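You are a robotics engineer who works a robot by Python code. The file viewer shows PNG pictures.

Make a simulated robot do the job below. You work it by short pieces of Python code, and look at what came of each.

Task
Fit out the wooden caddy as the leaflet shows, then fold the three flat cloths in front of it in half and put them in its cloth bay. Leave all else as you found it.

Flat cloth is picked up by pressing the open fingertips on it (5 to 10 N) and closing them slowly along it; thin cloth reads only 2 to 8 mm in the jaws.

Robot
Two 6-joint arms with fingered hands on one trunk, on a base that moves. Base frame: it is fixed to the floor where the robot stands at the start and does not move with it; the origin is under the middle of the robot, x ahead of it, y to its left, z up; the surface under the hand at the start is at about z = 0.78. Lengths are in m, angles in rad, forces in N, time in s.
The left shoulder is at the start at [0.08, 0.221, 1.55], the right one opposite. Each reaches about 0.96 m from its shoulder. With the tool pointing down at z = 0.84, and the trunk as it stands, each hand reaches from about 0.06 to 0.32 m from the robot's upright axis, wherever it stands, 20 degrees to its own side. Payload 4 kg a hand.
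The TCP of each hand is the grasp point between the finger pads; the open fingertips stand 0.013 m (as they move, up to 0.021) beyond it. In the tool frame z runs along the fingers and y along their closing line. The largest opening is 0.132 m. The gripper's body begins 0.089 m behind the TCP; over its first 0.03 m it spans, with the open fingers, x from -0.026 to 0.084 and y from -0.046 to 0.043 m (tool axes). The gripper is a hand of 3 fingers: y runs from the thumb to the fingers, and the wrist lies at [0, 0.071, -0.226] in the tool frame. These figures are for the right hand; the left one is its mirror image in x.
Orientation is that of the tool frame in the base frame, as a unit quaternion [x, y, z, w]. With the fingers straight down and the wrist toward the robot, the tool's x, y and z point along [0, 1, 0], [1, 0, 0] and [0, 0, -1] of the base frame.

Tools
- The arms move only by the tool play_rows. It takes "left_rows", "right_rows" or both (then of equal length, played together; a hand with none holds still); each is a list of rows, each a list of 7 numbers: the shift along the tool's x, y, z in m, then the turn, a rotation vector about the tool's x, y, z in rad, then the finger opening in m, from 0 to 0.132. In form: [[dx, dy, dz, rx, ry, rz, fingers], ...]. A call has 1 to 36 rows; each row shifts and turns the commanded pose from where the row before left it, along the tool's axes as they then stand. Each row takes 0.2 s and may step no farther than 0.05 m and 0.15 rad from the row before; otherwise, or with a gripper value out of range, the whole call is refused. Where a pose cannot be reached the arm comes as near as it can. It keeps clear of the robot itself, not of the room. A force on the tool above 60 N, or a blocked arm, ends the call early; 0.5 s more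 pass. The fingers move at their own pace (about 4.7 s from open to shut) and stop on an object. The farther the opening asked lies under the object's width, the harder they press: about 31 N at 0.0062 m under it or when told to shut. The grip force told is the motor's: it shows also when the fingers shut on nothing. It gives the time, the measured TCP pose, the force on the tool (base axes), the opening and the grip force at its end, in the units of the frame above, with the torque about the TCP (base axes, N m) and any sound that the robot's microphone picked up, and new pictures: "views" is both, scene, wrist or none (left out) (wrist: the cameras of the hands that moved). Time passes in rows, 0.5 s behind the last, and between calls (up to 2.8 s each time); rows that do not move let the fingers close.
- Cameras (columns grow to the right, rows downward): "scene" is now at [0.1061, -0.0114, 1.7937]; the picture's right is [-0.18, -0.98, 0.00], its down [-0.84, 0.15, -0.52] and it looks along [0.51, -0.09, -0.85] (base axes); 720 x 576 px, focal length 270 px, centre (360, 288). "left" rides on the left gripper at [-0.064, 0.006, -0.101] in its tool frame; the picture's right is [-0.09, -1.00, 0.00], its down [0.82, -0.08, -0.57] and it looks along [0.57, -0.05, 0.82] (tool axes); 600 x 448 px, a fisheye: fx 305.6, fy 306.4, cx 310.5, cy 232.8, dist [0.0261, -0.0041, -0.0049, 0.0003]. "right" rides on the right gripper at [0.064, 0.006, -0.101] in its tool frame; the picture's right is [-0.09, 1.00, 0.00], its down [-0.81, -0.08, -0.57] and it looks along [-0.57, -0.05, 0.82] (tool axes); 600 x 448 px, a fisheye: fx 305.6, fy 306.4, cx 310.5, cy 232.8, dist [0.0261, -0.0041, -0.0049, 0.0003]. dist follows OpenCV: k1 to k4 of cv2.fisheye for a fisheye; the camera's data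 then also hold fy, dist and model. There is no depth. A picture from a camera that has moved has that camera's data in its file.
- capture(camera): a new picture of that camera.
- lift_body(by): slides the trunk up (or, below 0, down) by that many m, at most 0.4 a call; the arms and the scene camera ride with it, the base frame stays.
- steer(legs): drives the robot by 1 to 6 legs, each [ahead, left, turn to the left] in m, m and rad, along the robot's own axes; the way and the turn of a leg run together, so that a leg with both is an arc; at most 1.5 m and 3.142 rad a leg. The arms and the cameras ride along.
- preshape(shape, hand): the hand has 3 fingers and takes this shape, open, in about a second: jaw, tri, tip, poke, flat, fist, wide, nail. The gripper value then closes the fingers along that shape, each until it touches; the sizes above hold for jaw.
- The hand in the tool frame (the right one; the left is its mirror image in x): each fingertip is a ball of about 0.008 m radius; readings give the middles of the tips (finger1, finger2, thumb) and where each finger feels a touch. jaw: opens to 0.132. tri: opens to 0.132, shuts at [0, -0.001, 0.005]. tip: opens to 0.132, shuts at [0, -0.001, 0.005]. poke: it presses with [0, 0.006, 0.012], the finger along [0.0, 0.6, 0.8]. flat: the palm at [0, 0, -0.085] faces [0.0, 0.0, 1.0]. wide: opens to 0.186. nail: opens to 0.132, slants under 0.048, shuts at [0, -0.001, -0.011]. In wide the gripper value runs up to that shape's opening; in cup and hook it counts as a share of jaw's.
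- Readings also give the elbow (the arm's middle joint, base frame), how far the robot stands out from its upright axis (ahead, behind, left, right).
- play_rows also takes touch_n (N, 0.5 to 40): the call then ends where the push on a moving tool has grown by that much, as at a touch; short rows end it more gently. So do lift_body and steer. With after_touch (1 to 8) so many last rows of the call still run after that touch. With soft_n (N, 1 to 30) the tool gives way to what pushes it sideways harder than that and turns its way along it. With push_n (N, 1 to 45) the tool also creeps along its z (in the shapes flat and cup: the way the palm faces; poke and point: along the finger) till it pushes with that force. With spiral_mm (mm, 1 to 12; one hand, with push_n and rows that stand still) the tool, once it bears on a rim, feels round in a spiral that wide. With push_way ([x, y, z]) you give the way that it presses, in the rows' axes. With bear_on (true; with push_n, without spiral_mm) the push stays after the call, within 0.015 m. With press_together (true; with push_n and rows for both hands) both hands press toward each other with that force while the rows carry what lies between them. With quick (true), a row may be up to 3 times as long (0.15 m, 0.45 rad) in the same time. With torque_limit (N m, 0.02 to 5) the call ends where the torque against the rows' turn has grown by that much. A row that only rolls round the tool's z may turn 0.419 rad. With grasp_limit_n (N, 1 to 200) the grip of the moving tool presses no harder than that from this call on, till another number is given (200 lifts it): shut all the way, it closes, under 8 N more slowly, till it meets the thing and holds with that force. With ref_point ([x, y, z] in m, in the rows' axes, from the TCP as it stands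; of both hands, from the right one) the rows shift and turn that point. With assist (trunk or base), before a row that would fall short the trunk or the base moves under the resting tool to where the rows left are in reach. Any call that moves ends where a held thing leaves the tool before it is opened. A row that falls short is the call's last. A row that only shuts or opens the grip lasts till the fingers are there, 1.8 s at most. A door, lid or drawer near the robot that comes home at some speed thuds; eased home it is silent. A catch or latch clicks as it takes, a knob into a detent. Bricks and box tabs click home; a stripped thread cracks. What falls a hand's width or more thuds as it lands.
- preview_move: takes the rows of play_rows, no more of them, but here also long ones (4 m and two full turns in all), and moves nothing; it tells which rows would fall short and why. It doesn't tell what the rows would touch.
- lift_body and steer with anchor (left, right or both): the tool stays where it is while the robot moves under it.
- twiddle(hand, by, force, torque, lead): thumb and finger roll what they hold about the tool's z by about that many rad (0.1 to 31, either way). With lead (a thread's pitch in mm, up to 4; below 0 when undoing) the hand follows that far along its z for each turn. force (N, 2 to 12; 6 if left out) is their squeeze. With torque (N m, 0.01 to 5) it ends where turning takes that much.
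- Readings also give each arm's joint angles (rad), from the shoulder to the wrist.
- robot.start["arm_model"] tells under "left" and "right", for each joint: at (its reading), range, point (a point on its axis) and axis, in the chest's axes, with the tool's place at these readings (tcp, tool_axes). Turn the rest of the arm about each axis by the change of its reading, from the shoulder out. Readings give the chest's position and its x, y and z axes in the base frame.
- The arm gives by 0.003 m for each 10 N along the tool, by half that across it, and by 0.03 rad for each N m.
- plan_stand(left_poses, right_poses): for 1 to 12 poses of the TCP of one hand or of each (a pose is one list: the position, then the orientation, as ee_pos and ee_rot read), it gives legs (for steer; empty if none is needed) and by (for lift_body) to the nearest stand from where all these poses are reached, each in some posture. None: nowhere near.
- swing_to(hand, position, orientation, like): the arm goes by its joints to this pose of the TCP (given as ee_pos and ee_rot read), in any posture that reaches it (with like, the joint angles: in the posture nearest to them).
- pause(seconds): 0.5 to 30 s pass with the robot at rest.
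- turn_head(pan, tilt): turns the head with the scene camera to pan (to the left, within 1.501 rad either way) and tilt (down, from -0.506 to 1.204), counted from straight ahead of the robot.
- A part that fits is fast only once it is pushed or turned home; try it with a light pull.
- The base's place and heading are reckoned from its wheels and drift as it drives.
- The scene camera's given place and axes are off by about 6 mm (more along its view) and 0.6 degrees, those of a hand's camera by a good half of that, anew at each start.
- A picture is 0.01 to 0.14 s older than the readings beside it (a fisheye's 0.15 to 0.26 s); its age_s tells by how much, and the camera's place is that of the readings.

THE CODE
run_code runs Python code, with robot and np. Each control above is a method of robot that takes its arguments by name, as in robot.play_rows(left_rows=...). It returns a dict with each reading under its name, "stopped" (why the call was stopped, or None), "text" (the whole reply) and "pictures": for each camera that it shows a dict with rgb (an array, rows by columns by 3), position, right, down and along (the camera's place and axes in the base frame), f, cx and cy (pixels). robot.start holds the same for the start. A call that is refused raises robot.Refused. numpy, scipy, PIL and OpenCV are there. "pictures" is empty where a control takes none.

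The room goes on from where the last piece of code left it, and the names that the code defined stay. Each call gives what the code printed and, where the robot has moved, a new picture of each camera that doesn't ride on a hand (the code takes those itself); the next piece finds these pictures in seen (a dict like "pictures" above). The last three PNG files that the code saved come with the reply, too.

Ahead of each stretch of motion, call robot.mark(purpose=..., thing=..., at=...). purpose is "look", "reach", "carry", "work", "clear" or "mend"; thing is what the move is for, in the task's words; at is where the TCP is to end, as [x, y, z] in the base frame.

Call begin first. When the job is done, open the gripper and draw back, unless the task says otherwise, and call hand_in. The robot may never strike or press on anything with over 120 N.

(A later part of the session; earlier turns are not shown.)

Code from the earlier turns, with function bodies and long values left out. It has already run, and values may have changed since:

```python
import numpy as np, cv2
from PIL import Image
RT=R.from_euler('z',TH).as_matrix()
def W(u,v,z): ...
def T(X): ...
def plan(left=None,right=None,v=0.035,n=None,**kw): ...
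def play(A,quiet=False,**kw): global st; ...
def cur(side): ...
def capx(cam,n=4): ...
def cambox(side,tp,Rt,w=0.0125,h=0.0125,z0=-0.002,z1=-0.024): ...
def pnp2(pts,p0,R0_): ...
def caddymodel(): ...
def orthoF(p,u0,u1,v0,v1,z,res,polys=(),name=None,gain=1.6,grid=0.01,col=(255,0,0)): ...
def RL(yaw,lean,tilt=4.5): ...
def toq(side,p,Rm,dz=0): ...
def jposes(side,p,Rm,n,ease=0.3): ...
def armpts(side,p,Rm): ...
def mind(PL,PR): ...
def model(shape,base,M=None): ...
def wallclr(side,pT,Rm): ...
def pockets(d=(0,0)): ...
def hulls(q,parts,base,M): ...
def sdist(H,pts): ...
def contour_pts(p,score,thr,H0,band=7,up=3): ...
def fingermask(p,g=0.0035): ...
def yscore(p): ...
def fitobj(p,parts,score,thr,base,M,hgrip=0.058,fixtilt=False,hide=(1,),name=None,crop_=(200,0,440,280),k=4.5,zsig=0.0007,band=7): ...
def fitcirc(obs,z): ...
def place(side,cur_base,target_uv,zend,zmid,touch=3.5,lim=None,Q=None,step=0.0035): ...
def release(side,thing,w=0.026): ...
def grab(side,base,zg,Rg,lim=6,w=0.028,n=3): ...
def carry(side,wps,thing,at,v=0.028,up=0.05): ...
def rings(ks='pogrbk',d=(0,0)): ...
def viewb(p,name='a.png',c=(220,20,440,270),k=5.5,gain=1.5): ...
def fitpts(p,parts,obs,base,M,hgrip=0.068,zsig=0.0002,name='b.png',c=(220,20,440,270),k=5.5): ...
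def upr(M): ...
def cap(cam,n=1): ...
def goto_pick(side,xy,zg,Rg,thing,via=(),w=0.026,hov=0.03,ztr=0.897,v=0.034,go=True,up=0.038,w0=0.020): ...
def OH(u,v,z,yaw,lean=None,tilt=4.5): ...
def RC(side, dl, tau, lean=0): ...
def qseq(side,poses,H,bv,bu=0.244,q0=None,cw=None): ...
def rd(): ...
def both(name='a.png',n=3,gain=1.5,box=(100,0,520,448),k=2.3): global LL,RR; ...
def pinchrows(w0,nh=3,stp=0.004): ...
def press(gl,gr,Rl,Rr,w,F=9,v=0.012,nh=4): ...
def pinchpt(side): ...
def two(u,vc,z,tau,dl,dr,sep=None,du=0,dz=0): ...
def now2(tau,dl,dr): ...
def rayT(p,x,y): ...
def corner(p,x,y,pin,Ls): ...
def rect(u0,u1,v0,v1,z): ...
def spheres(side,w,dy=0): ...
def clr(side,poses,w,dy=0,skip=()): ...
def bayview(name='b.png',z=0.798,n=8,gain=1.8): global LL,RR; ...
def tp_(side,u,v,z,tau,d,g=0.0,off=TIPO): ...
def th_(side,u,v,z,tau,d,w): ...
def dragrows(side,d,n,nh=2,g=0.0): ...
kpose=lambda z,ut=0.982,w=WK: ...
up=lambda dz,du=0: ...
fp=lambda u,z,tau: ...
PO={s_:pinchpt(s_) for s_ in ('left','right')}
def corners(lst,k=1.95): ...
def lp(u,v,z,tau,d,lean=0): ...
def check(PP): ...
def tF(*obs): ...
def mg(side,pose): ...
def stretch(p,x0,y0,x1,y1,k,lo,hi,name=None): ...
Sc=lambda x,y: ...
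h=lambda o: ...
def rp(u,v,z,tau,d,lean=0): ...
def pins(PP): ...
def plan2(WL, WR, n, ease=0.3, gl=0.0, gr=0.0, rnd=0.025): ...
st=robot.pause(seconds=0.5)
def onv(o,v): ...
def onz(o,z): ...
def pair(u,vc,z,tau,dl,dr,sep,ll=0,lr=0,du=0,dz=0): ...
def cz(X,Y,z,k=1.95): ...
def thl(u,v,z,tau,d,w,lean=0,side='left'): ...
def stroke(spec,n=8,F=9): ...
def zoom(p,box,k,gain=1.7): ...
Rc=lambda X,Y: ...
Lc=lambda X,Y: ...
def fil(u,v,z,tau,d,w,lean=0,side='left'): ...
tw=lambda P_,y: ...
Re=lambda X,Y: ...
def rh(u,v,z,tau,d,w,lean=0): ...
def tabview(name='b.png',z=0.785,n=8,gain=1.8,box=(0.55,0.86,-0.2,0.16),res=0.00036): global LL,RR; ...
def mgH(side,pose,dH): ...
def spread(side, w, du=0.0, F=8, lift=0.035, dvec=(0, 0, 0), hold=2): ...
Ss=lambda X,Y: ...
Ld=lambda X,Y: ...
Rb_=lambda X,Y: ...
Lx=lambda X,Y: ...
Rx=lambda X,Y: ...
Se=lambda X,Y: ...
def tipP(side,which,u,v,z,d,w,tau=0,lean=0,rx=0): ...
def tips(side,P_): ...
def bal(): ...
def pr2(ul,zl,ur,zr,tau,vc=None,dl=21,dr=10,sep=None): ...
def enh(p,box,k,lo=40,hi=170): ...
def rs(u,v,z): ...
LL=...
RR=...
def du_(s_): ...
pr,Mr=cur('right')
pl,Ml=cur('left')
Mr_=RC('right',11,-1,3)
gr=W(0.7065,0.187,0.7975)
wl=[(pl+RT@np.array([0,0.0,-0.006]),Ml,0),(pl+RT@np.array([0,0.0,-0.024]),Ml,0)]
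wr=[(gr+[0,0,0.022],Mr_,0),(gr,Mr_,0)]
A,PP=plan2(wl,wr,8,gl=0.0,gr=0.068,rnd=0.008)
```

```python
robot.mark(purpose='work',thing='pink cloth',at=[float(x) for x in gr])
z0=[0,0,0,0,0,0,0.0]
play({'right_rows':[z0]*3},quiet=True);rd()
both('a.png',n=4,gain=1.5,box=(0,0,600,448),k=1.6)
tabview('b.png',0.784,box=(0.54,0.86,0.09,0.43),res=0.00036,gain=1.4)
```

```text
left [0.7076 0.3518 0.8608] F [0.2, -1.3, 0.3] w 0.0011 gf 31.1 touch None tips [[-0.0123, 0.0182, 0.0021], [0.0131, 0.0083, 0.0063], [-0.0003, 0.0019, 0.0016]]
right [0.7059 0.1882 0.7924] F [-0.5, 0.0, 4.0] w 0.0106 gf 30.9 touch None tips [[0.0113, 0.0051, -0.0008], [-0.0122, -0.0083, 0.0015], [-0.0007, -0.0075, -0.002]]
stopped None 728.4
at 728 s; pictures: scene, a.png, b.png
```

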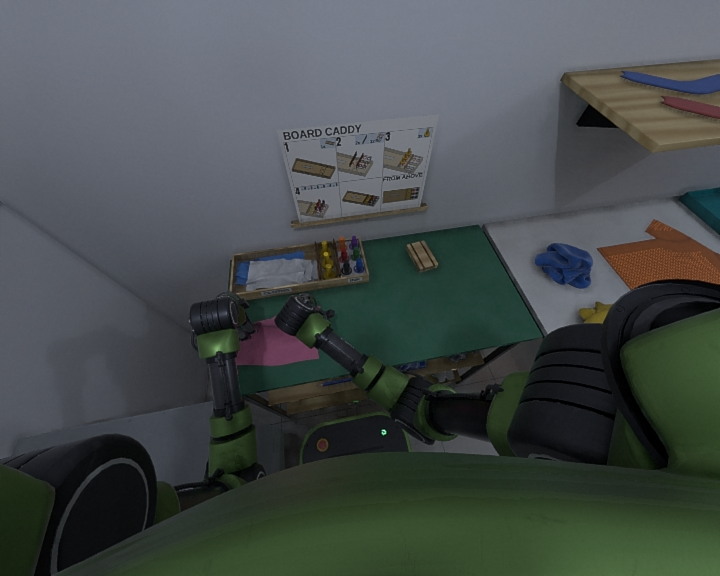

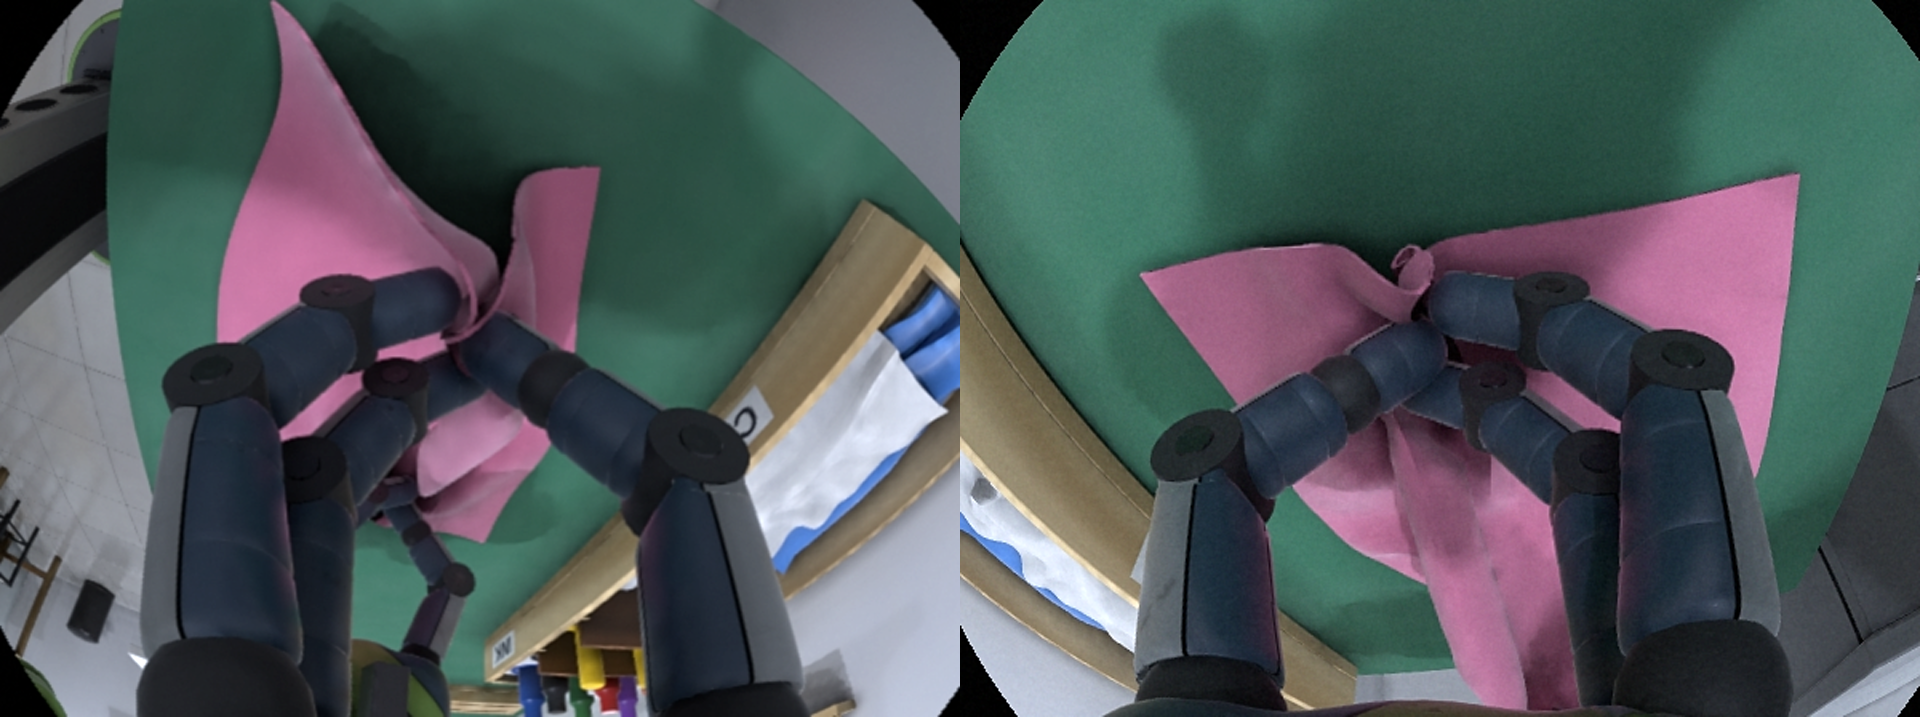

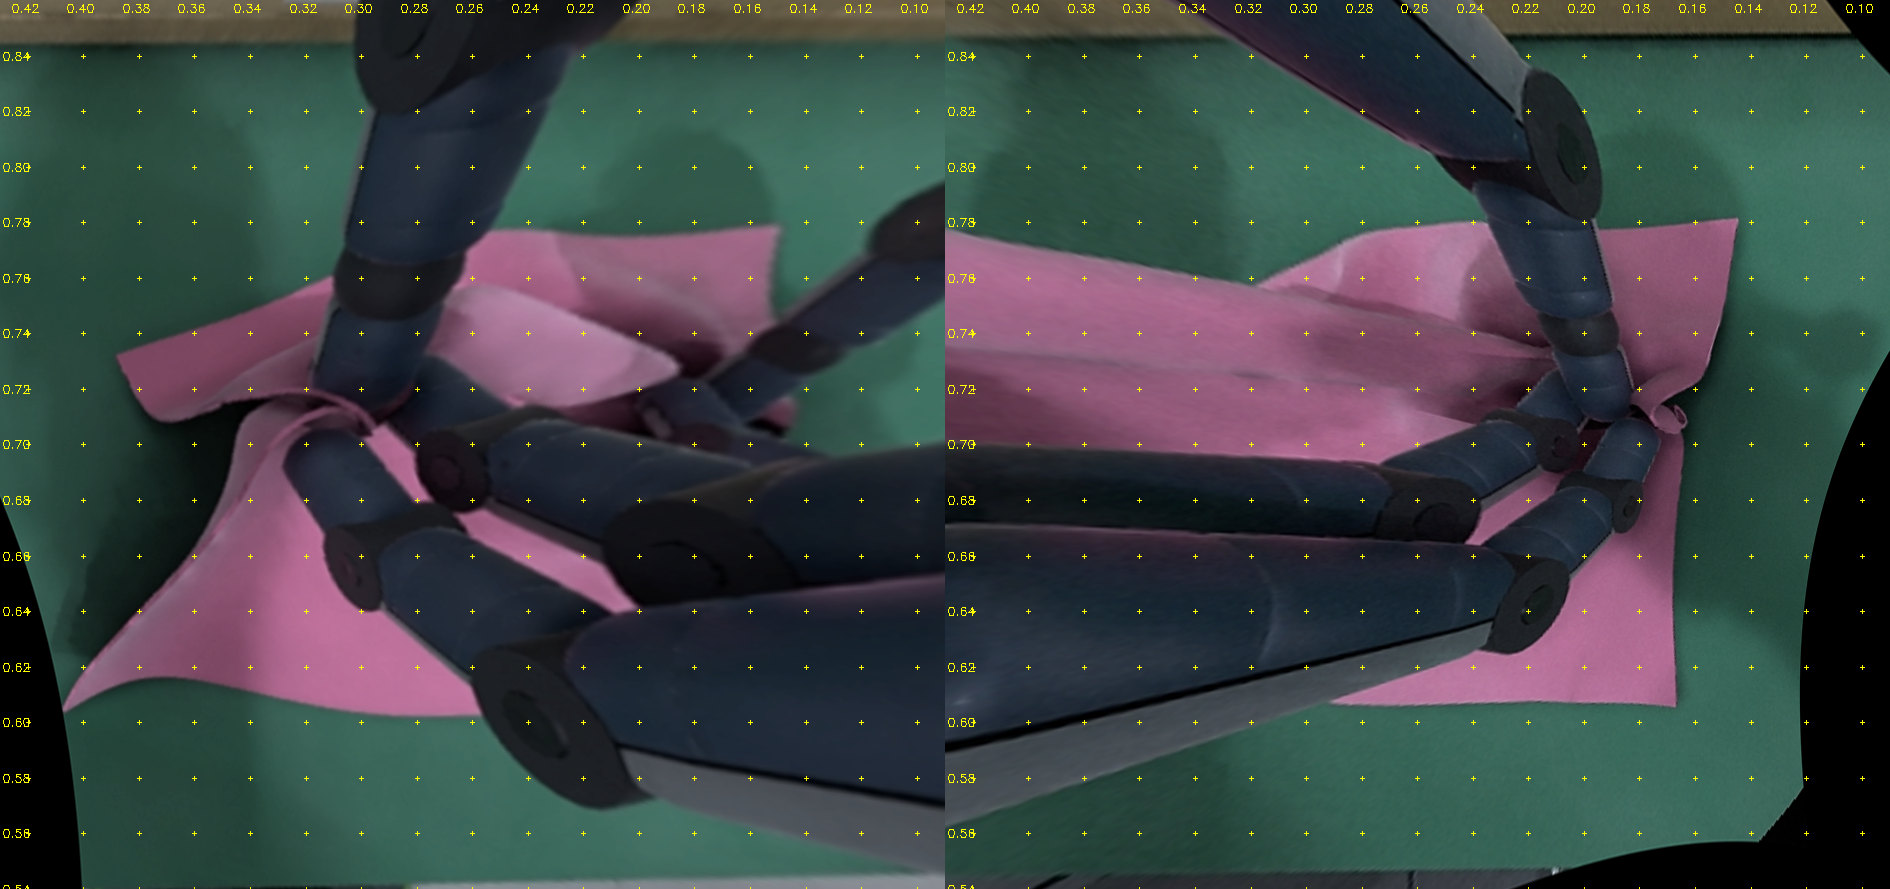

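```python
PO['right']=0.5*(np.array(st['right_fingertips'][0])+np.array(st['right_fingertips'][2]))
pl,Ml=cur('left');pr,Mr=cur('right')
a=T(pl+Ml@PO['left']);b=T(pr+Mr@PO['right']);print(a.round(4),b.round(4),np.linalg.norm(a-b))
SEP=0.183;VC=0.286
ws=[(lp(0.70,0.362,0.882,3,17,3),rp(0.707,0.183,0.85,2,11,3)),pair(0.715,0.277,0.925,9,18,10,SEP,3,3),pair(0.77,0.284,0.962,16,19,10,SEP,3,3),pair(0.86,VC,0.962,21,19,10,SEP,3,3),pair(0.955,VC,0.938,28,19,10,SEP,3,3)]
A,PP=plan2([w[0] for w in ws],[w[1] for w in ws],30,rnd=0.035);check(PP)
d=[np.linalg.norm((l[0]+l[1]@PO['left'])-(r[0]+r[1]@PO['right'])) for l,r in zip(PP['left'],PP['right'])];print(np.round(d,3))
print(clr('left',PP['left'],0.0),clr('right',PP['right'],0.0))
tx=robot.preview_move(**A)['text'];print(tx[:40])
if tx.startswith('every') and max(d)<0.187:
    robot.mark(purpose='carry',thing='pink cloth',at=[float(x) for x in ws[-1][1][0]])
    play(A,quiet=True);rd()
    both('a.png',n=5,gain=1.6,box=(100,0,520,448),k=2.3)
    p=capx('scene',6);Image.fromarray(zoom(p,(210,200,400,330),7,2.0)).save('b.png')
```

```text
[0.6958 0.3545 0.8584] [0.7061 0.1827 0.7935] 0.18393717277200033
left [0.11 0.11 0.1  0.1  0.09 0.09 0.09 0.09 0.09 0.09 0.09 0.09 0.1  0.1  0.11 0.11 0.12 0.13 0.13 0.14 0.15 0.16 0.17 0.18 0.18 0.19 0.2  0.2  0.21 0.21] dq 0.05 [ 0.07  0.31  0.    1.68 -0.14 -0.82 -2.79]
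right [0.66 0.65 0.64 0.62 0.6  0.58 0.56 0.54 0.52 0.51 0.51 0.51 0.53 0.55 0.57 0.6  0.64 0.67 0.69 0.7  0.71 0.72 0.74 0.76 0.78 0.8  0.82 0.83 0.84 0.85] dq 0.05 [-0.59  0.53  0.    1.32 -0.81 -0.93 -2.15]
arms [0.16 0.16 0.16 0.16 0.16 0.16 0.16 0.16 0.16 0.16 0.16 0.16 0.16 0.16 0.16 0.16 0.16 0.16 0.16 0.16 0.16 0.16 0.16 0.16 0.16 0.16 0.16 0.16 0.16 0.16]
[0.184 0.183 0.183 0.182 0.182 0.182 0.182 0.182 0.182 0.182 0.182 0.183 0.183 0.183 0.183 0.183 0.183 0.183 0.183 0.183 0.183 0.183 0.183 0.183 0.183 0.183 0.183 0.183
 0.183 0.183]
[('wall', (0.048, 29)), ('table', (0.0667, 0)), ('left', (0.1075, 29))] [('table', (0.0008, 0)), ('leaf', (0.0355, 29)), ('ledge', (0.0373, 29))]
every row is in reach
left fingertips at
left [0.7125 0.3583 0.8835] F [-0.3, -1.0, -0.5] w 0.0011 gf 31.3 touch None tips [[-0.0123, 0.0182, 0.0021], [0.0131, 0.0083, 0.0063], [-0.0003, 0.0019, 0.0016]]
right [0.7075 0.1879 0.8435] F [0.0, -0.7, 0.8] w 0.0 gf 3.4 touch None tips [[0.0114, 0.0053, 0.0062], [-0.0119, -0.0015, 0.0051], [0.0008, -0.0054, 0.0027]]
stopped stopped in row 7 (right hand): the held thing left the tool; the commanded pose is now the measured one 730.3
at 731 s; pictures: scene, a.png, b.png
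```

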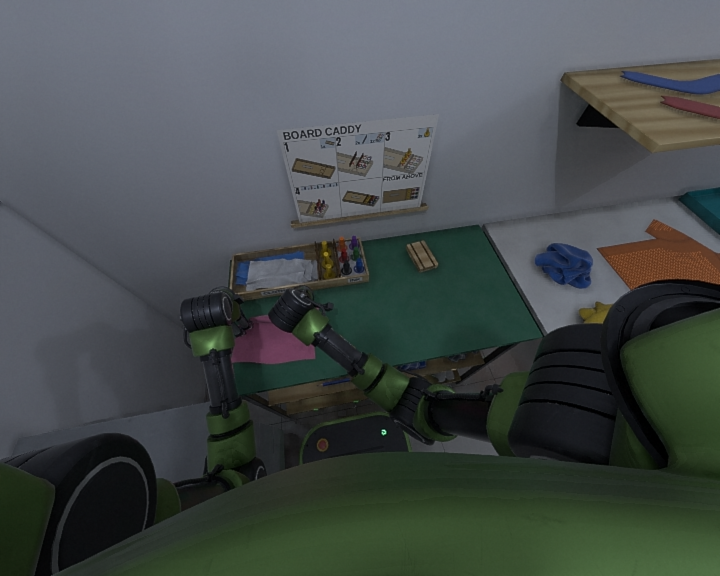

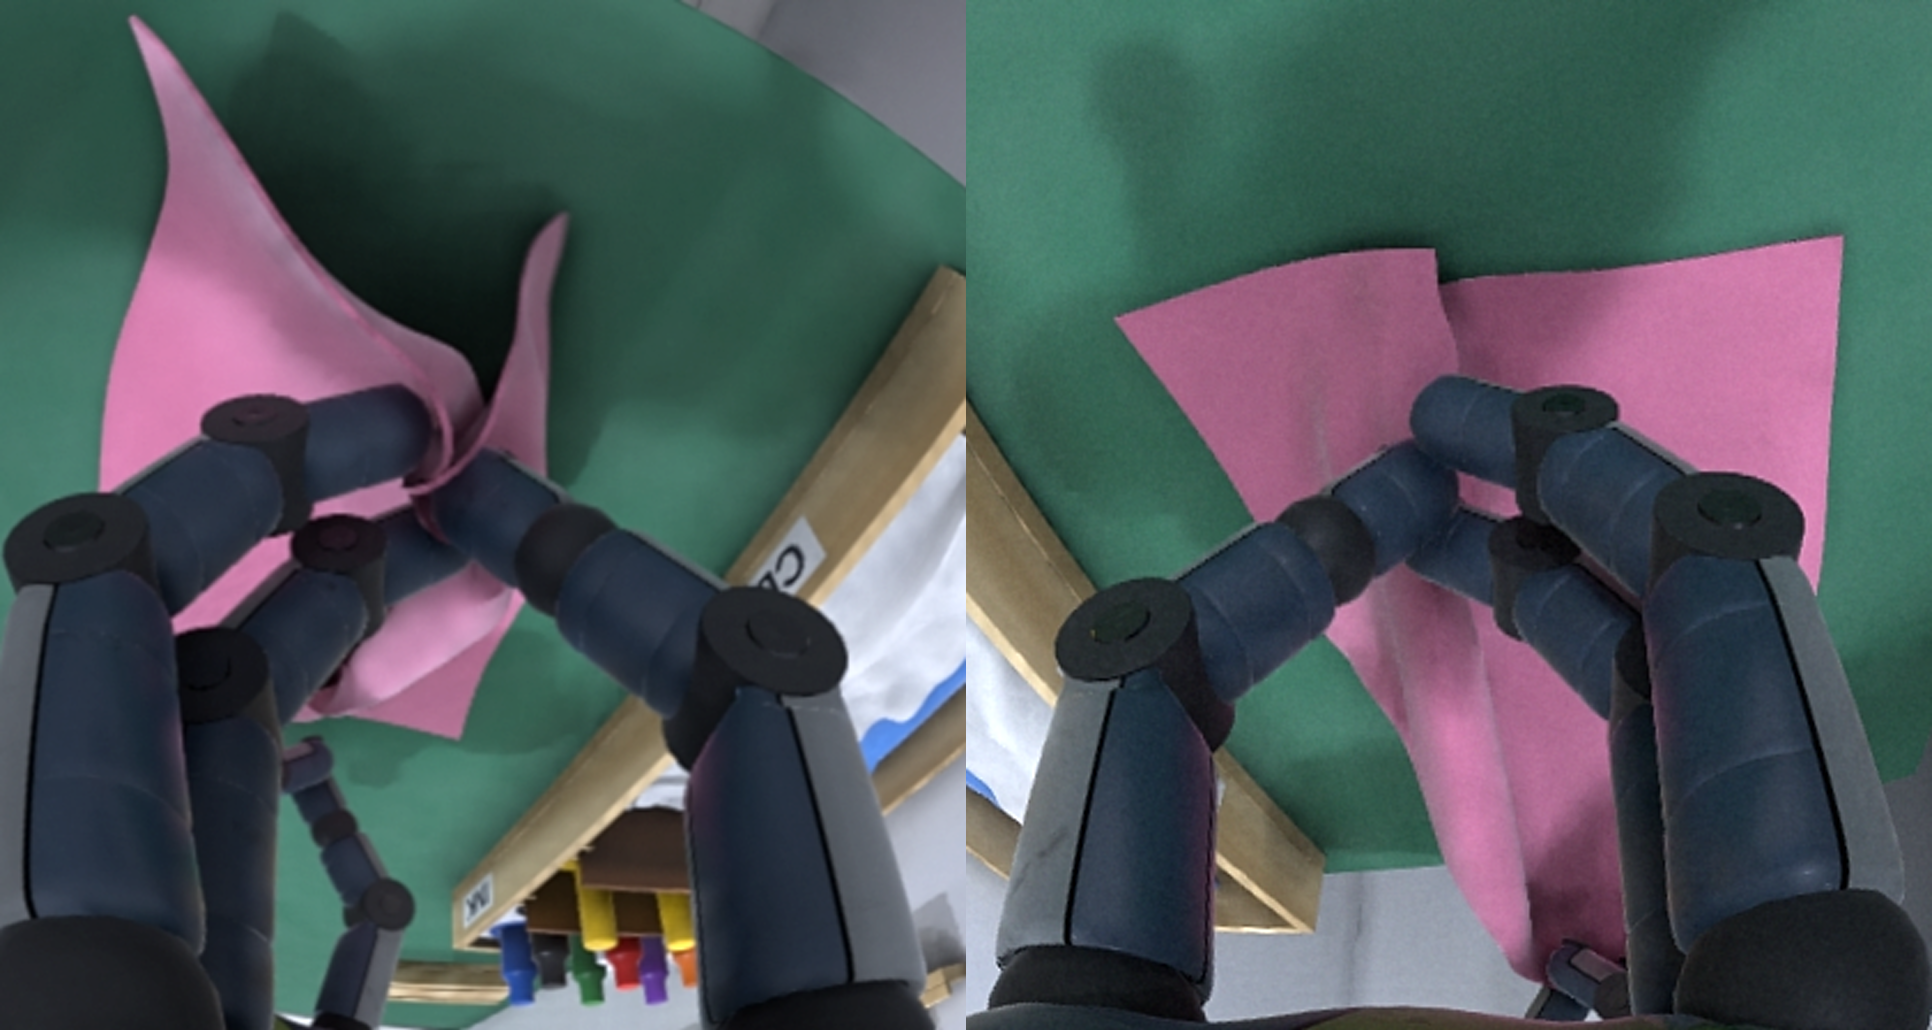

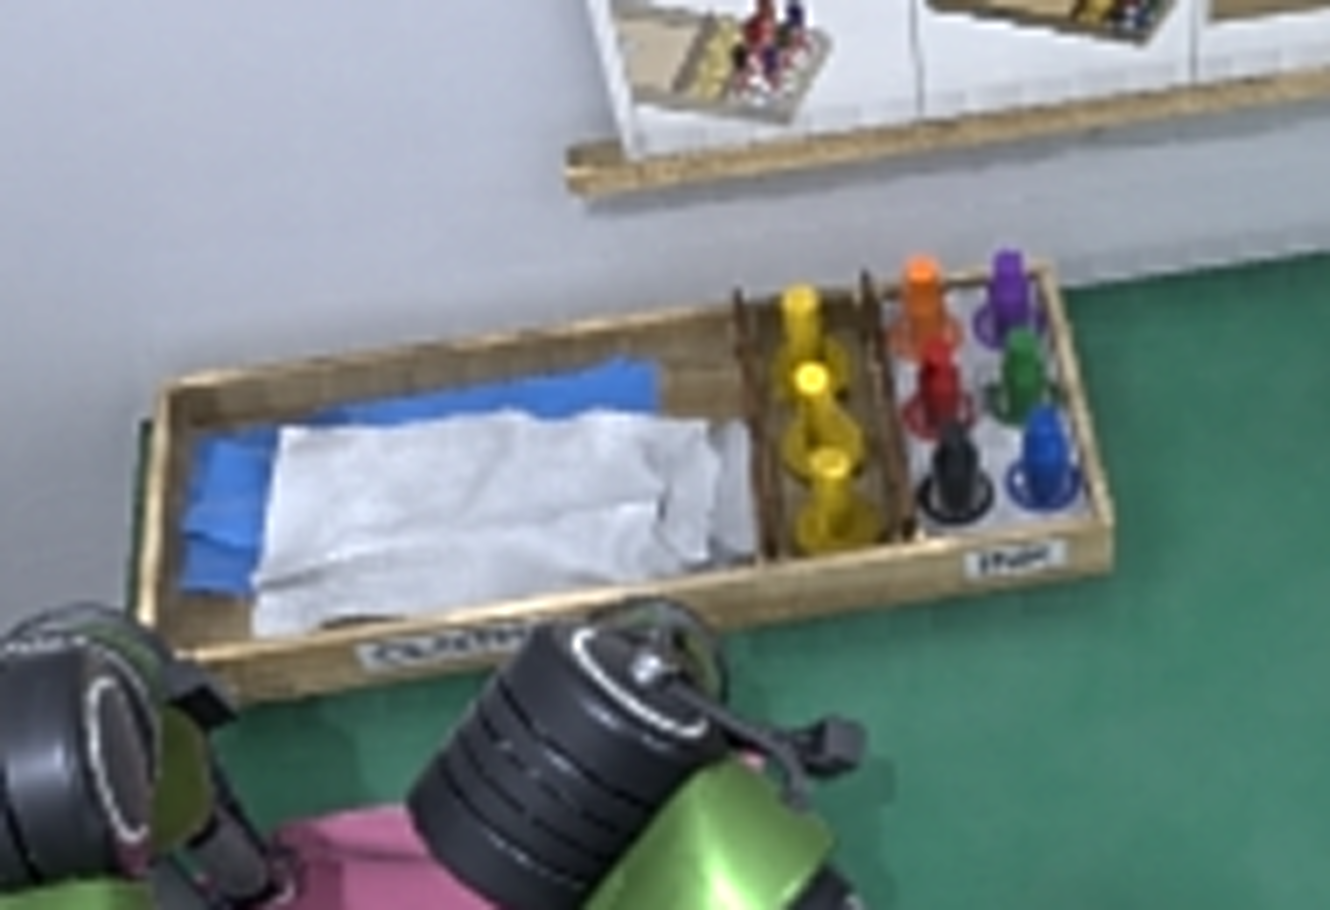

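```python
tabview('b.png',0.784,box=(0.56,0.82,0.10,0.42),res=0.00033,gain=1.5)
Image.fromarray(enh(RR,(140,70,500,400),4,20,160)).save('a.png')
Image.fromarray(enh(LL,(190,220,360,350),8,20,190)).save('c.png')
```

```text
at 731 s; pictures: b.png, a.png, c.png
```

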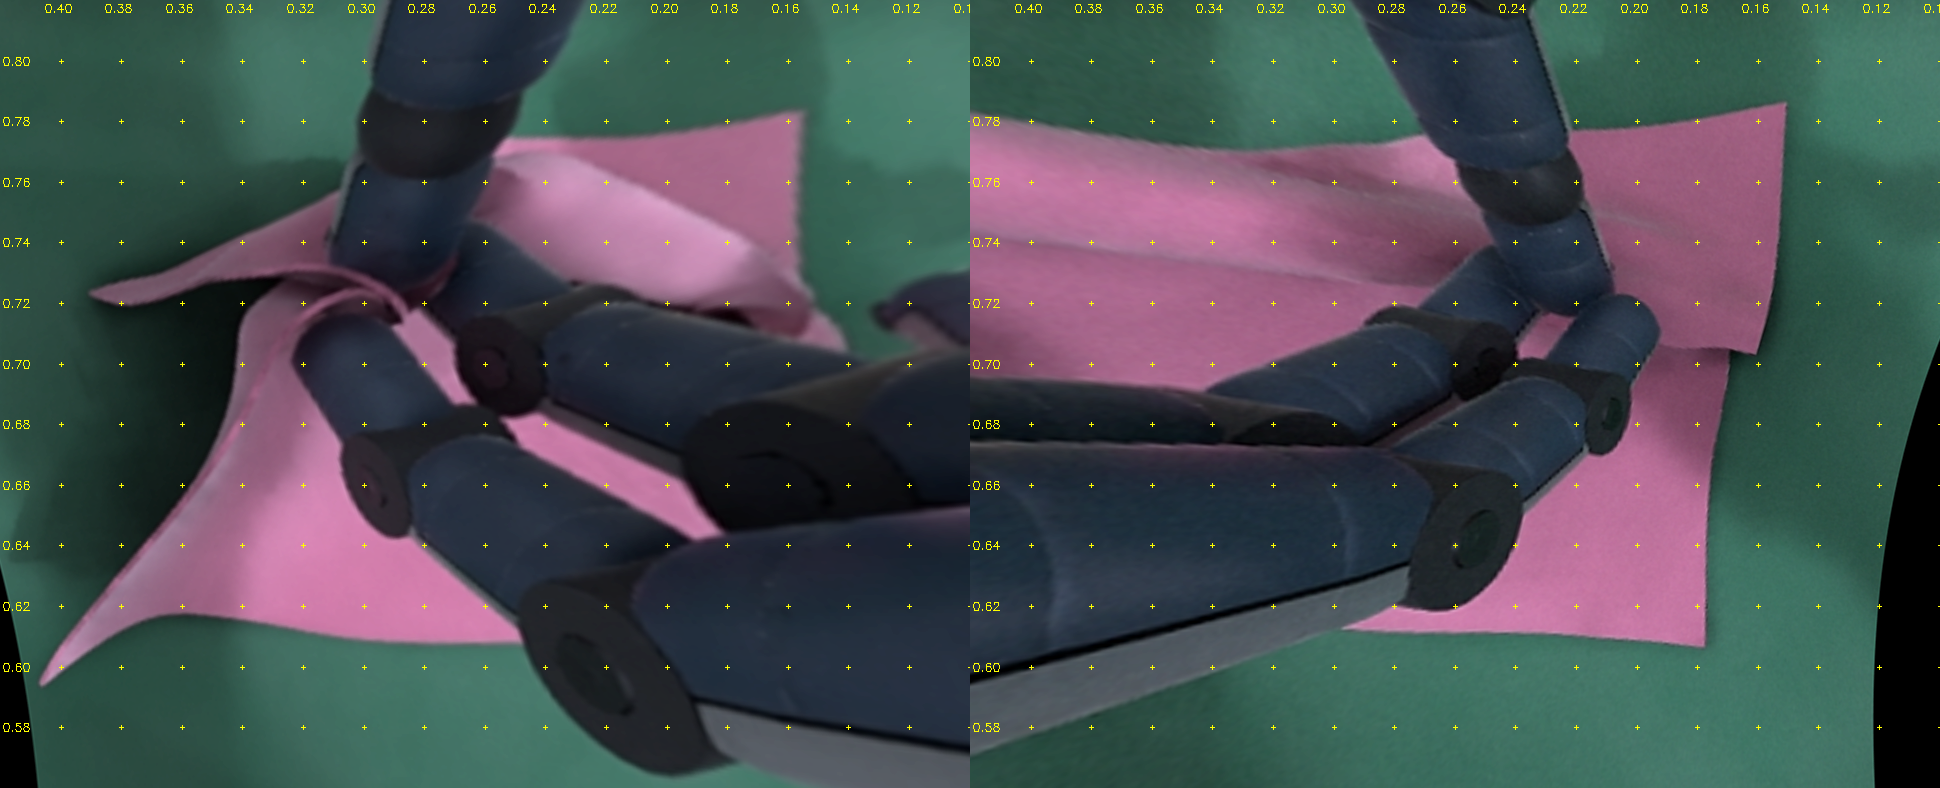

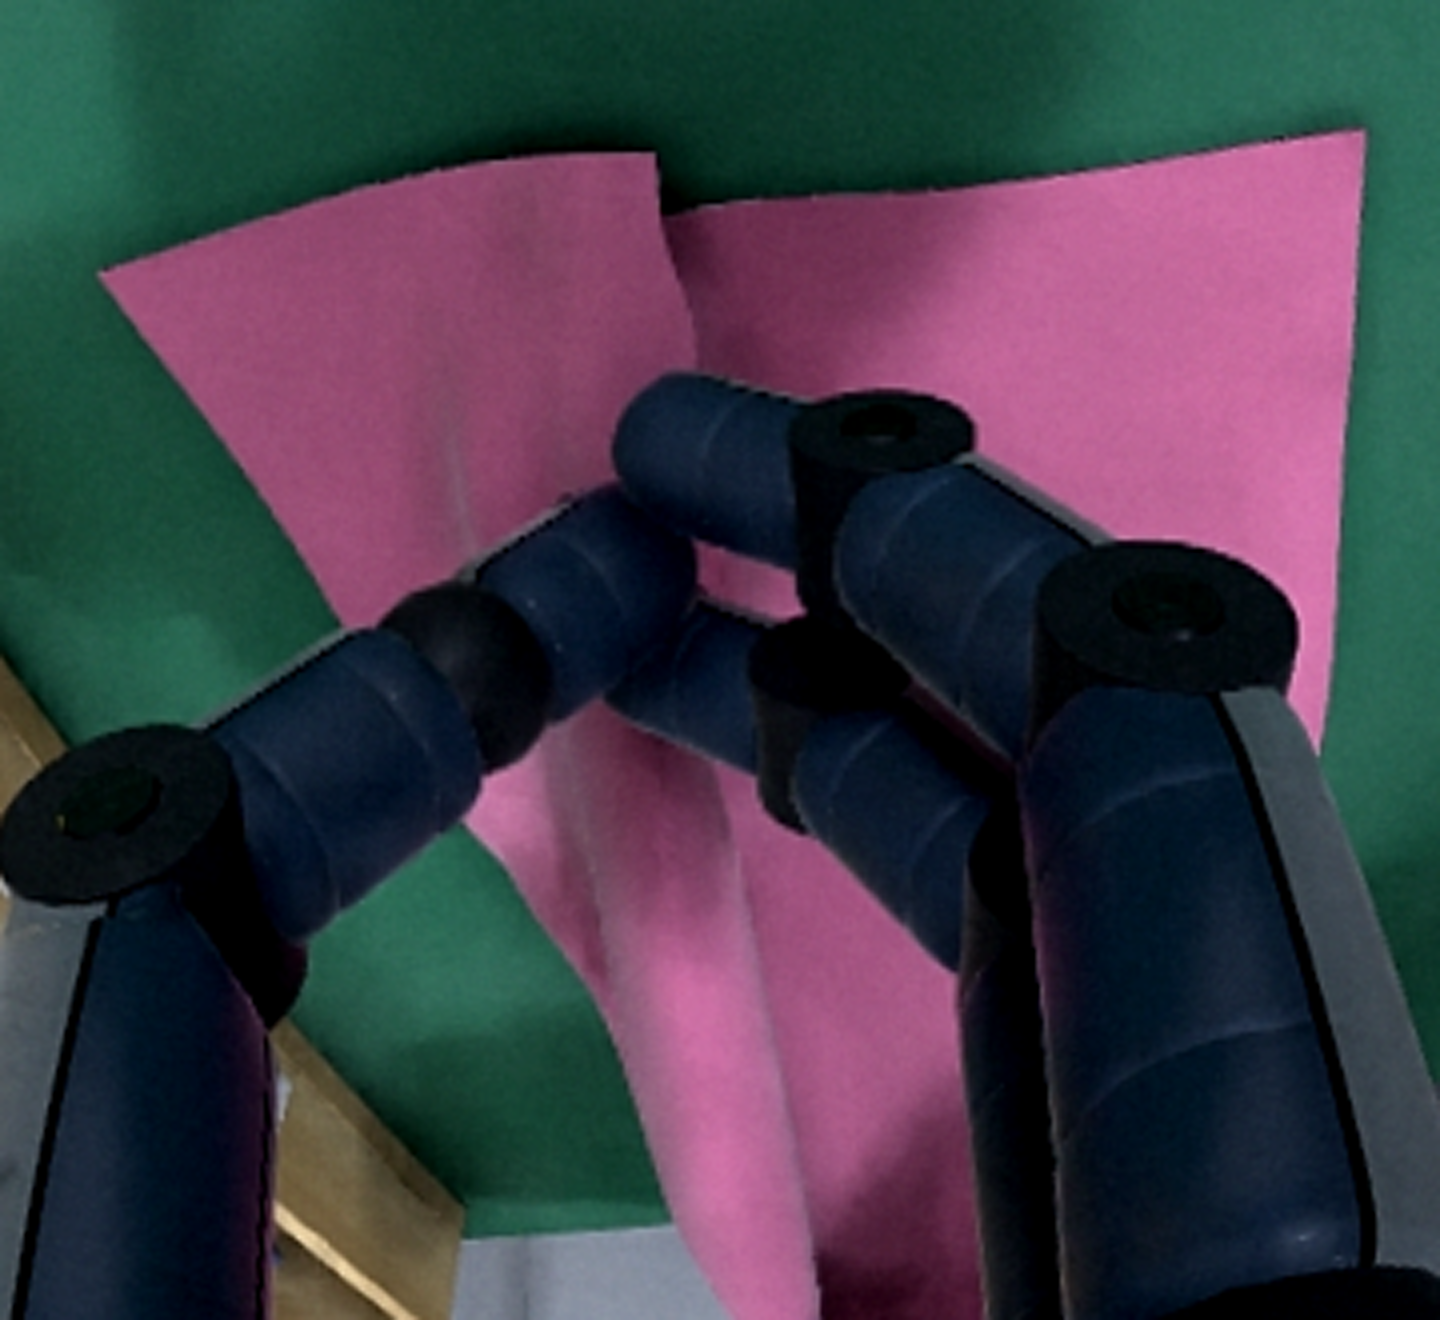

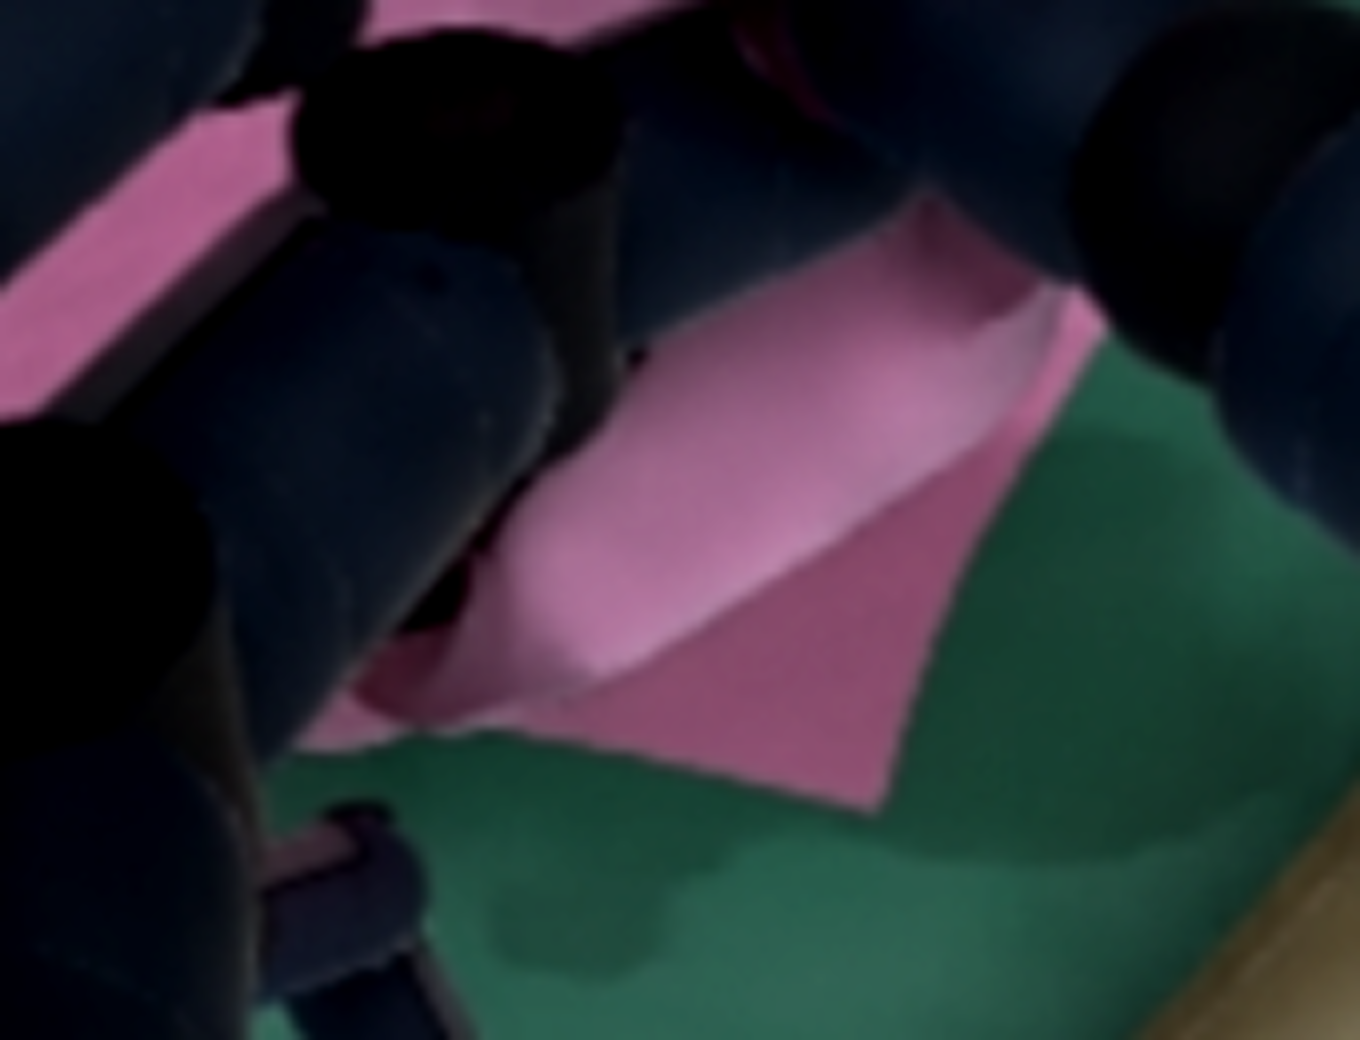

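```python
Mr_=RC('right',6,-1,3);w_=0.076
gr=W(0.719,0.195,0.7975);print(tips('right',(gr,Mr_,w_)))
pl,Ml=cur('left');pr,Mr=cur('right')
wl=[(pl+RT@np.array([0.004,0.002,-0.002]),Ml,0),(pl+RT@np.array([0.012,0.004,-0.014]),Ml,0)]
wr=[(gr+[0,0,0.036],Mr_,0),(gr,Mr_,0)]
A,PP=plan2(wl,wr,12,gl=0.0,gr=w_,rnd=0.008);check(PP)
if mind(PP['left'],PP['right']).min()>=0.14:
    robot.mark(purpose='mend',thing='pink cloth',at=[float(x) for x in gr])
    play(A,quiet=True);rd()
    play({'right_rows':[[0,0,0,0,0,0,w_]]*4},quiet=True,push_n=9);rd();print(du_('right'))
    tabview('b.png',0.784,box=(0.56,0.84,0.10,0.42),res=0.00033,gain=1.5)
    Image.fromarray(enh(RR,(60,70,580,400),3,20,160)).save('a.png')
```

```text
[[0.6714, 0.1882, 0.7927], [0.674, 0.212, 0.7939], [0.7657, 0.1903, 0.7927]]
left [0.09 0.09 0.09 0.09 0.09 0.08 0.08 0.08 0.08 0.08 0.08 0.08] dq 0.01 [ 0.08 -0.1   0.    2.13 -0.1  -1.28 -2.92]
right [0.58 0.58 0.59 0.61 0.62 0.63 0.65 0.66 0.68 0.7  0.71 0.71] dq 0.02 [-0.74  0.19  0.    1.6  -0.49 -1.3  -2.25]
arms [0.16 0.16 0.17 0.17 0.17 0.17 0.17 0.17 0.17 0.17 0.17 0.17]
left [0.7245 0.3624 0.8693] F [0.7, 0.1, 0.0] w 0.0011 gf 31.4 touch None tips [[-0.0123, 0.0182, 0.0021], [0.0131, 0.0083, 0.0063], [-0.0003, 0.0019, 0.0016]]
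right [0.7194 0.1953 0.7976] F [0.4, -0.6, 0.9] w 0.0759 gf 0.0 touch None tips [[0.0126, 0.0458, 0.0043], [-0.0117, 0.0462, 0.0059], [-0.0002, -0.0475, 0.0039]]
stopped None 733.7
left [0.7243 0.3622 0.8695] F [0.5, -0.1, 0.1] w 0.0011 gf 30.8 touch None tips [[-0.0123, 0.0182, 0.0021], [0.0131, 0.0083, 0.0063], [-0.0003, 0.0019, 0.0016]]
right [0.7196 0.1958 0.7953] F [-0.1, -1.1, 9.2] w 0.0768 gf 0.1 touch None tips [[0.0126, 0.0458, 0.0043], [-0.0117, 0.0462, 0.0059], [-0.0002, -0.0475, 0.0039]]
stopped None 735.0
0.01960076839392853
at 735 s; pictures: scene, b.png, a.png
```

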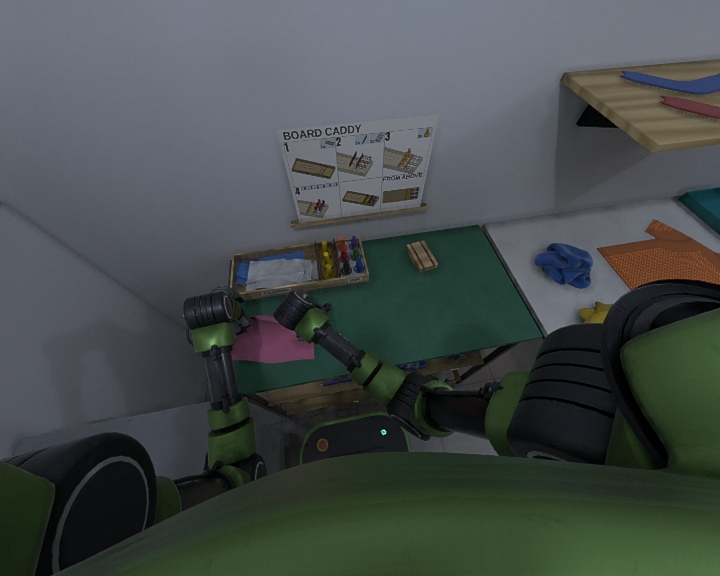

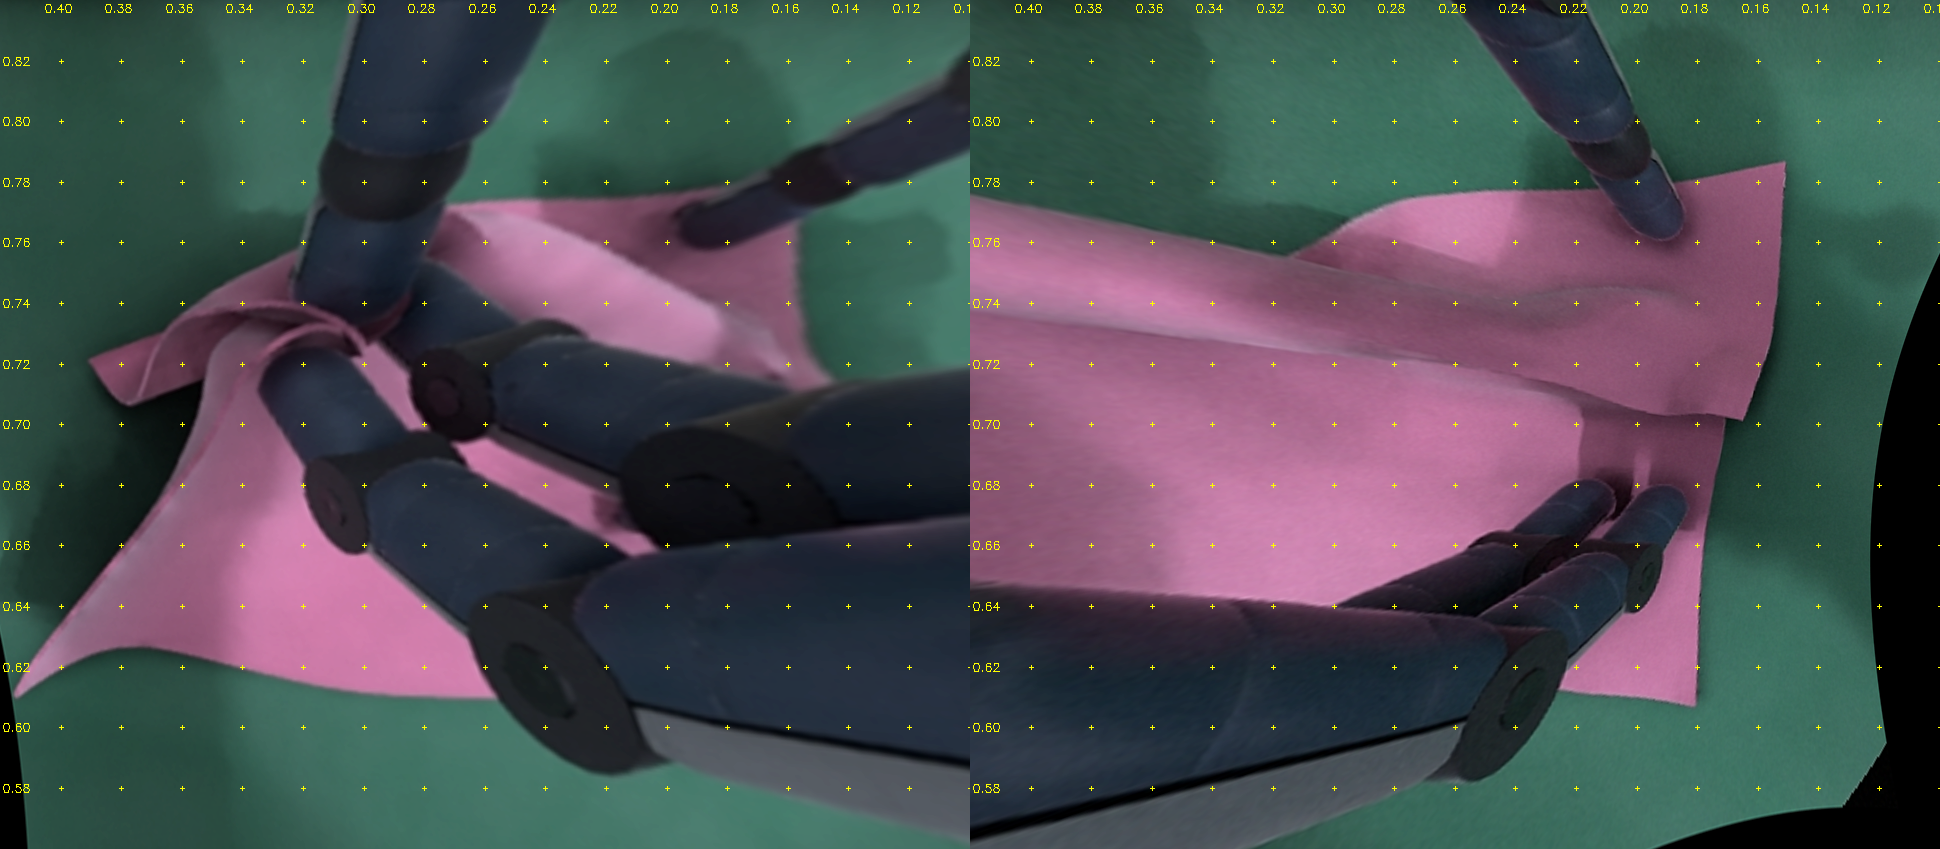

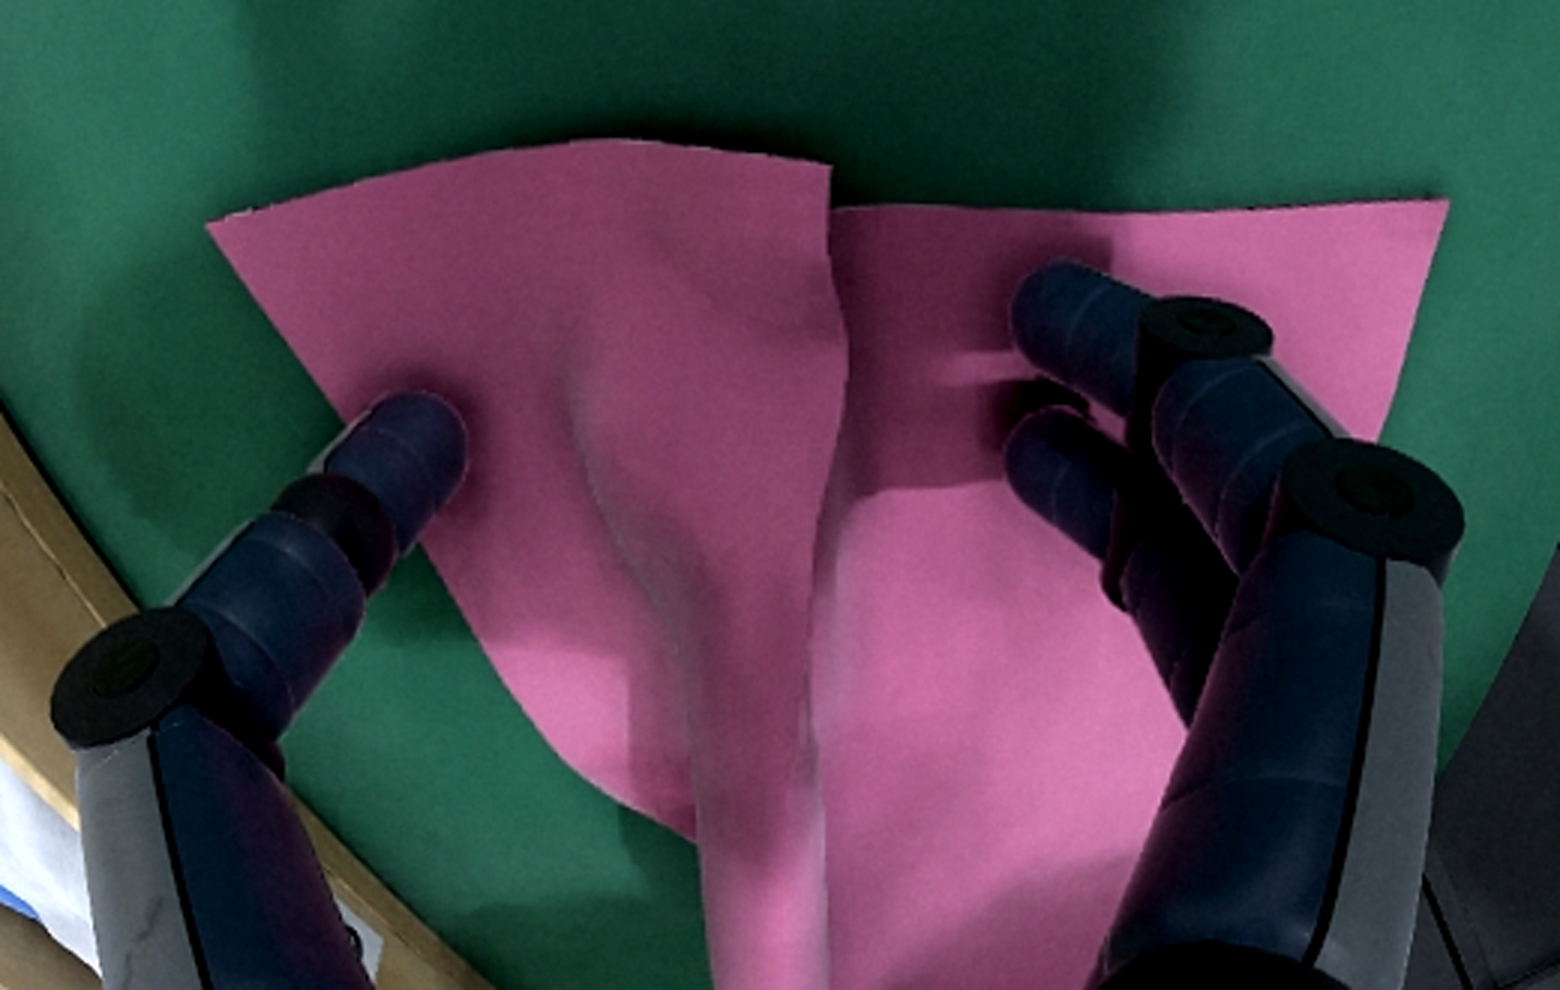

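```python
robot.mark(purpose='mend',thing='pink cloth',at=[float(x) for x in gr])
play({'right_rows':[[0,0,0,0,0,0,0.132]]*2},quiet=True);rd()
tabview('b.png',0.784,box=(0.56,0.84,0.10,0.42),res=0.00033,gain=1.5)
Image.fromarray(enh(RR,(40,70,600,400),3,20,160)).save('a.png')
Image.fromarray(enh(LL,(190,220,380,350),8,20,190)).save('c.png')
```

```text
left [0.7244 0.3623 0.8694] F [0.5, 0.1, 0.0] w 0.0011 gf 31.4 touch None tips [[-0.0123, 0.0182, 0.0021], [0.0131, 0.0083, 0.0063], [-0.0003, 0.0019, 0.0016]]
right [0.7198 0.1954 0.7957] F [0.1, -0.4, 1.2] w 0.1311 gf 0.1 touch None tips [[0.012, 0.0745, 0.0049], [-0.0122, 0.0741, 0.0056], [-0.0002, -0.0746, 0.0034]]
stopped None 737.0
at 737 s; pictures: scene, b.png, a.png, c.png
```

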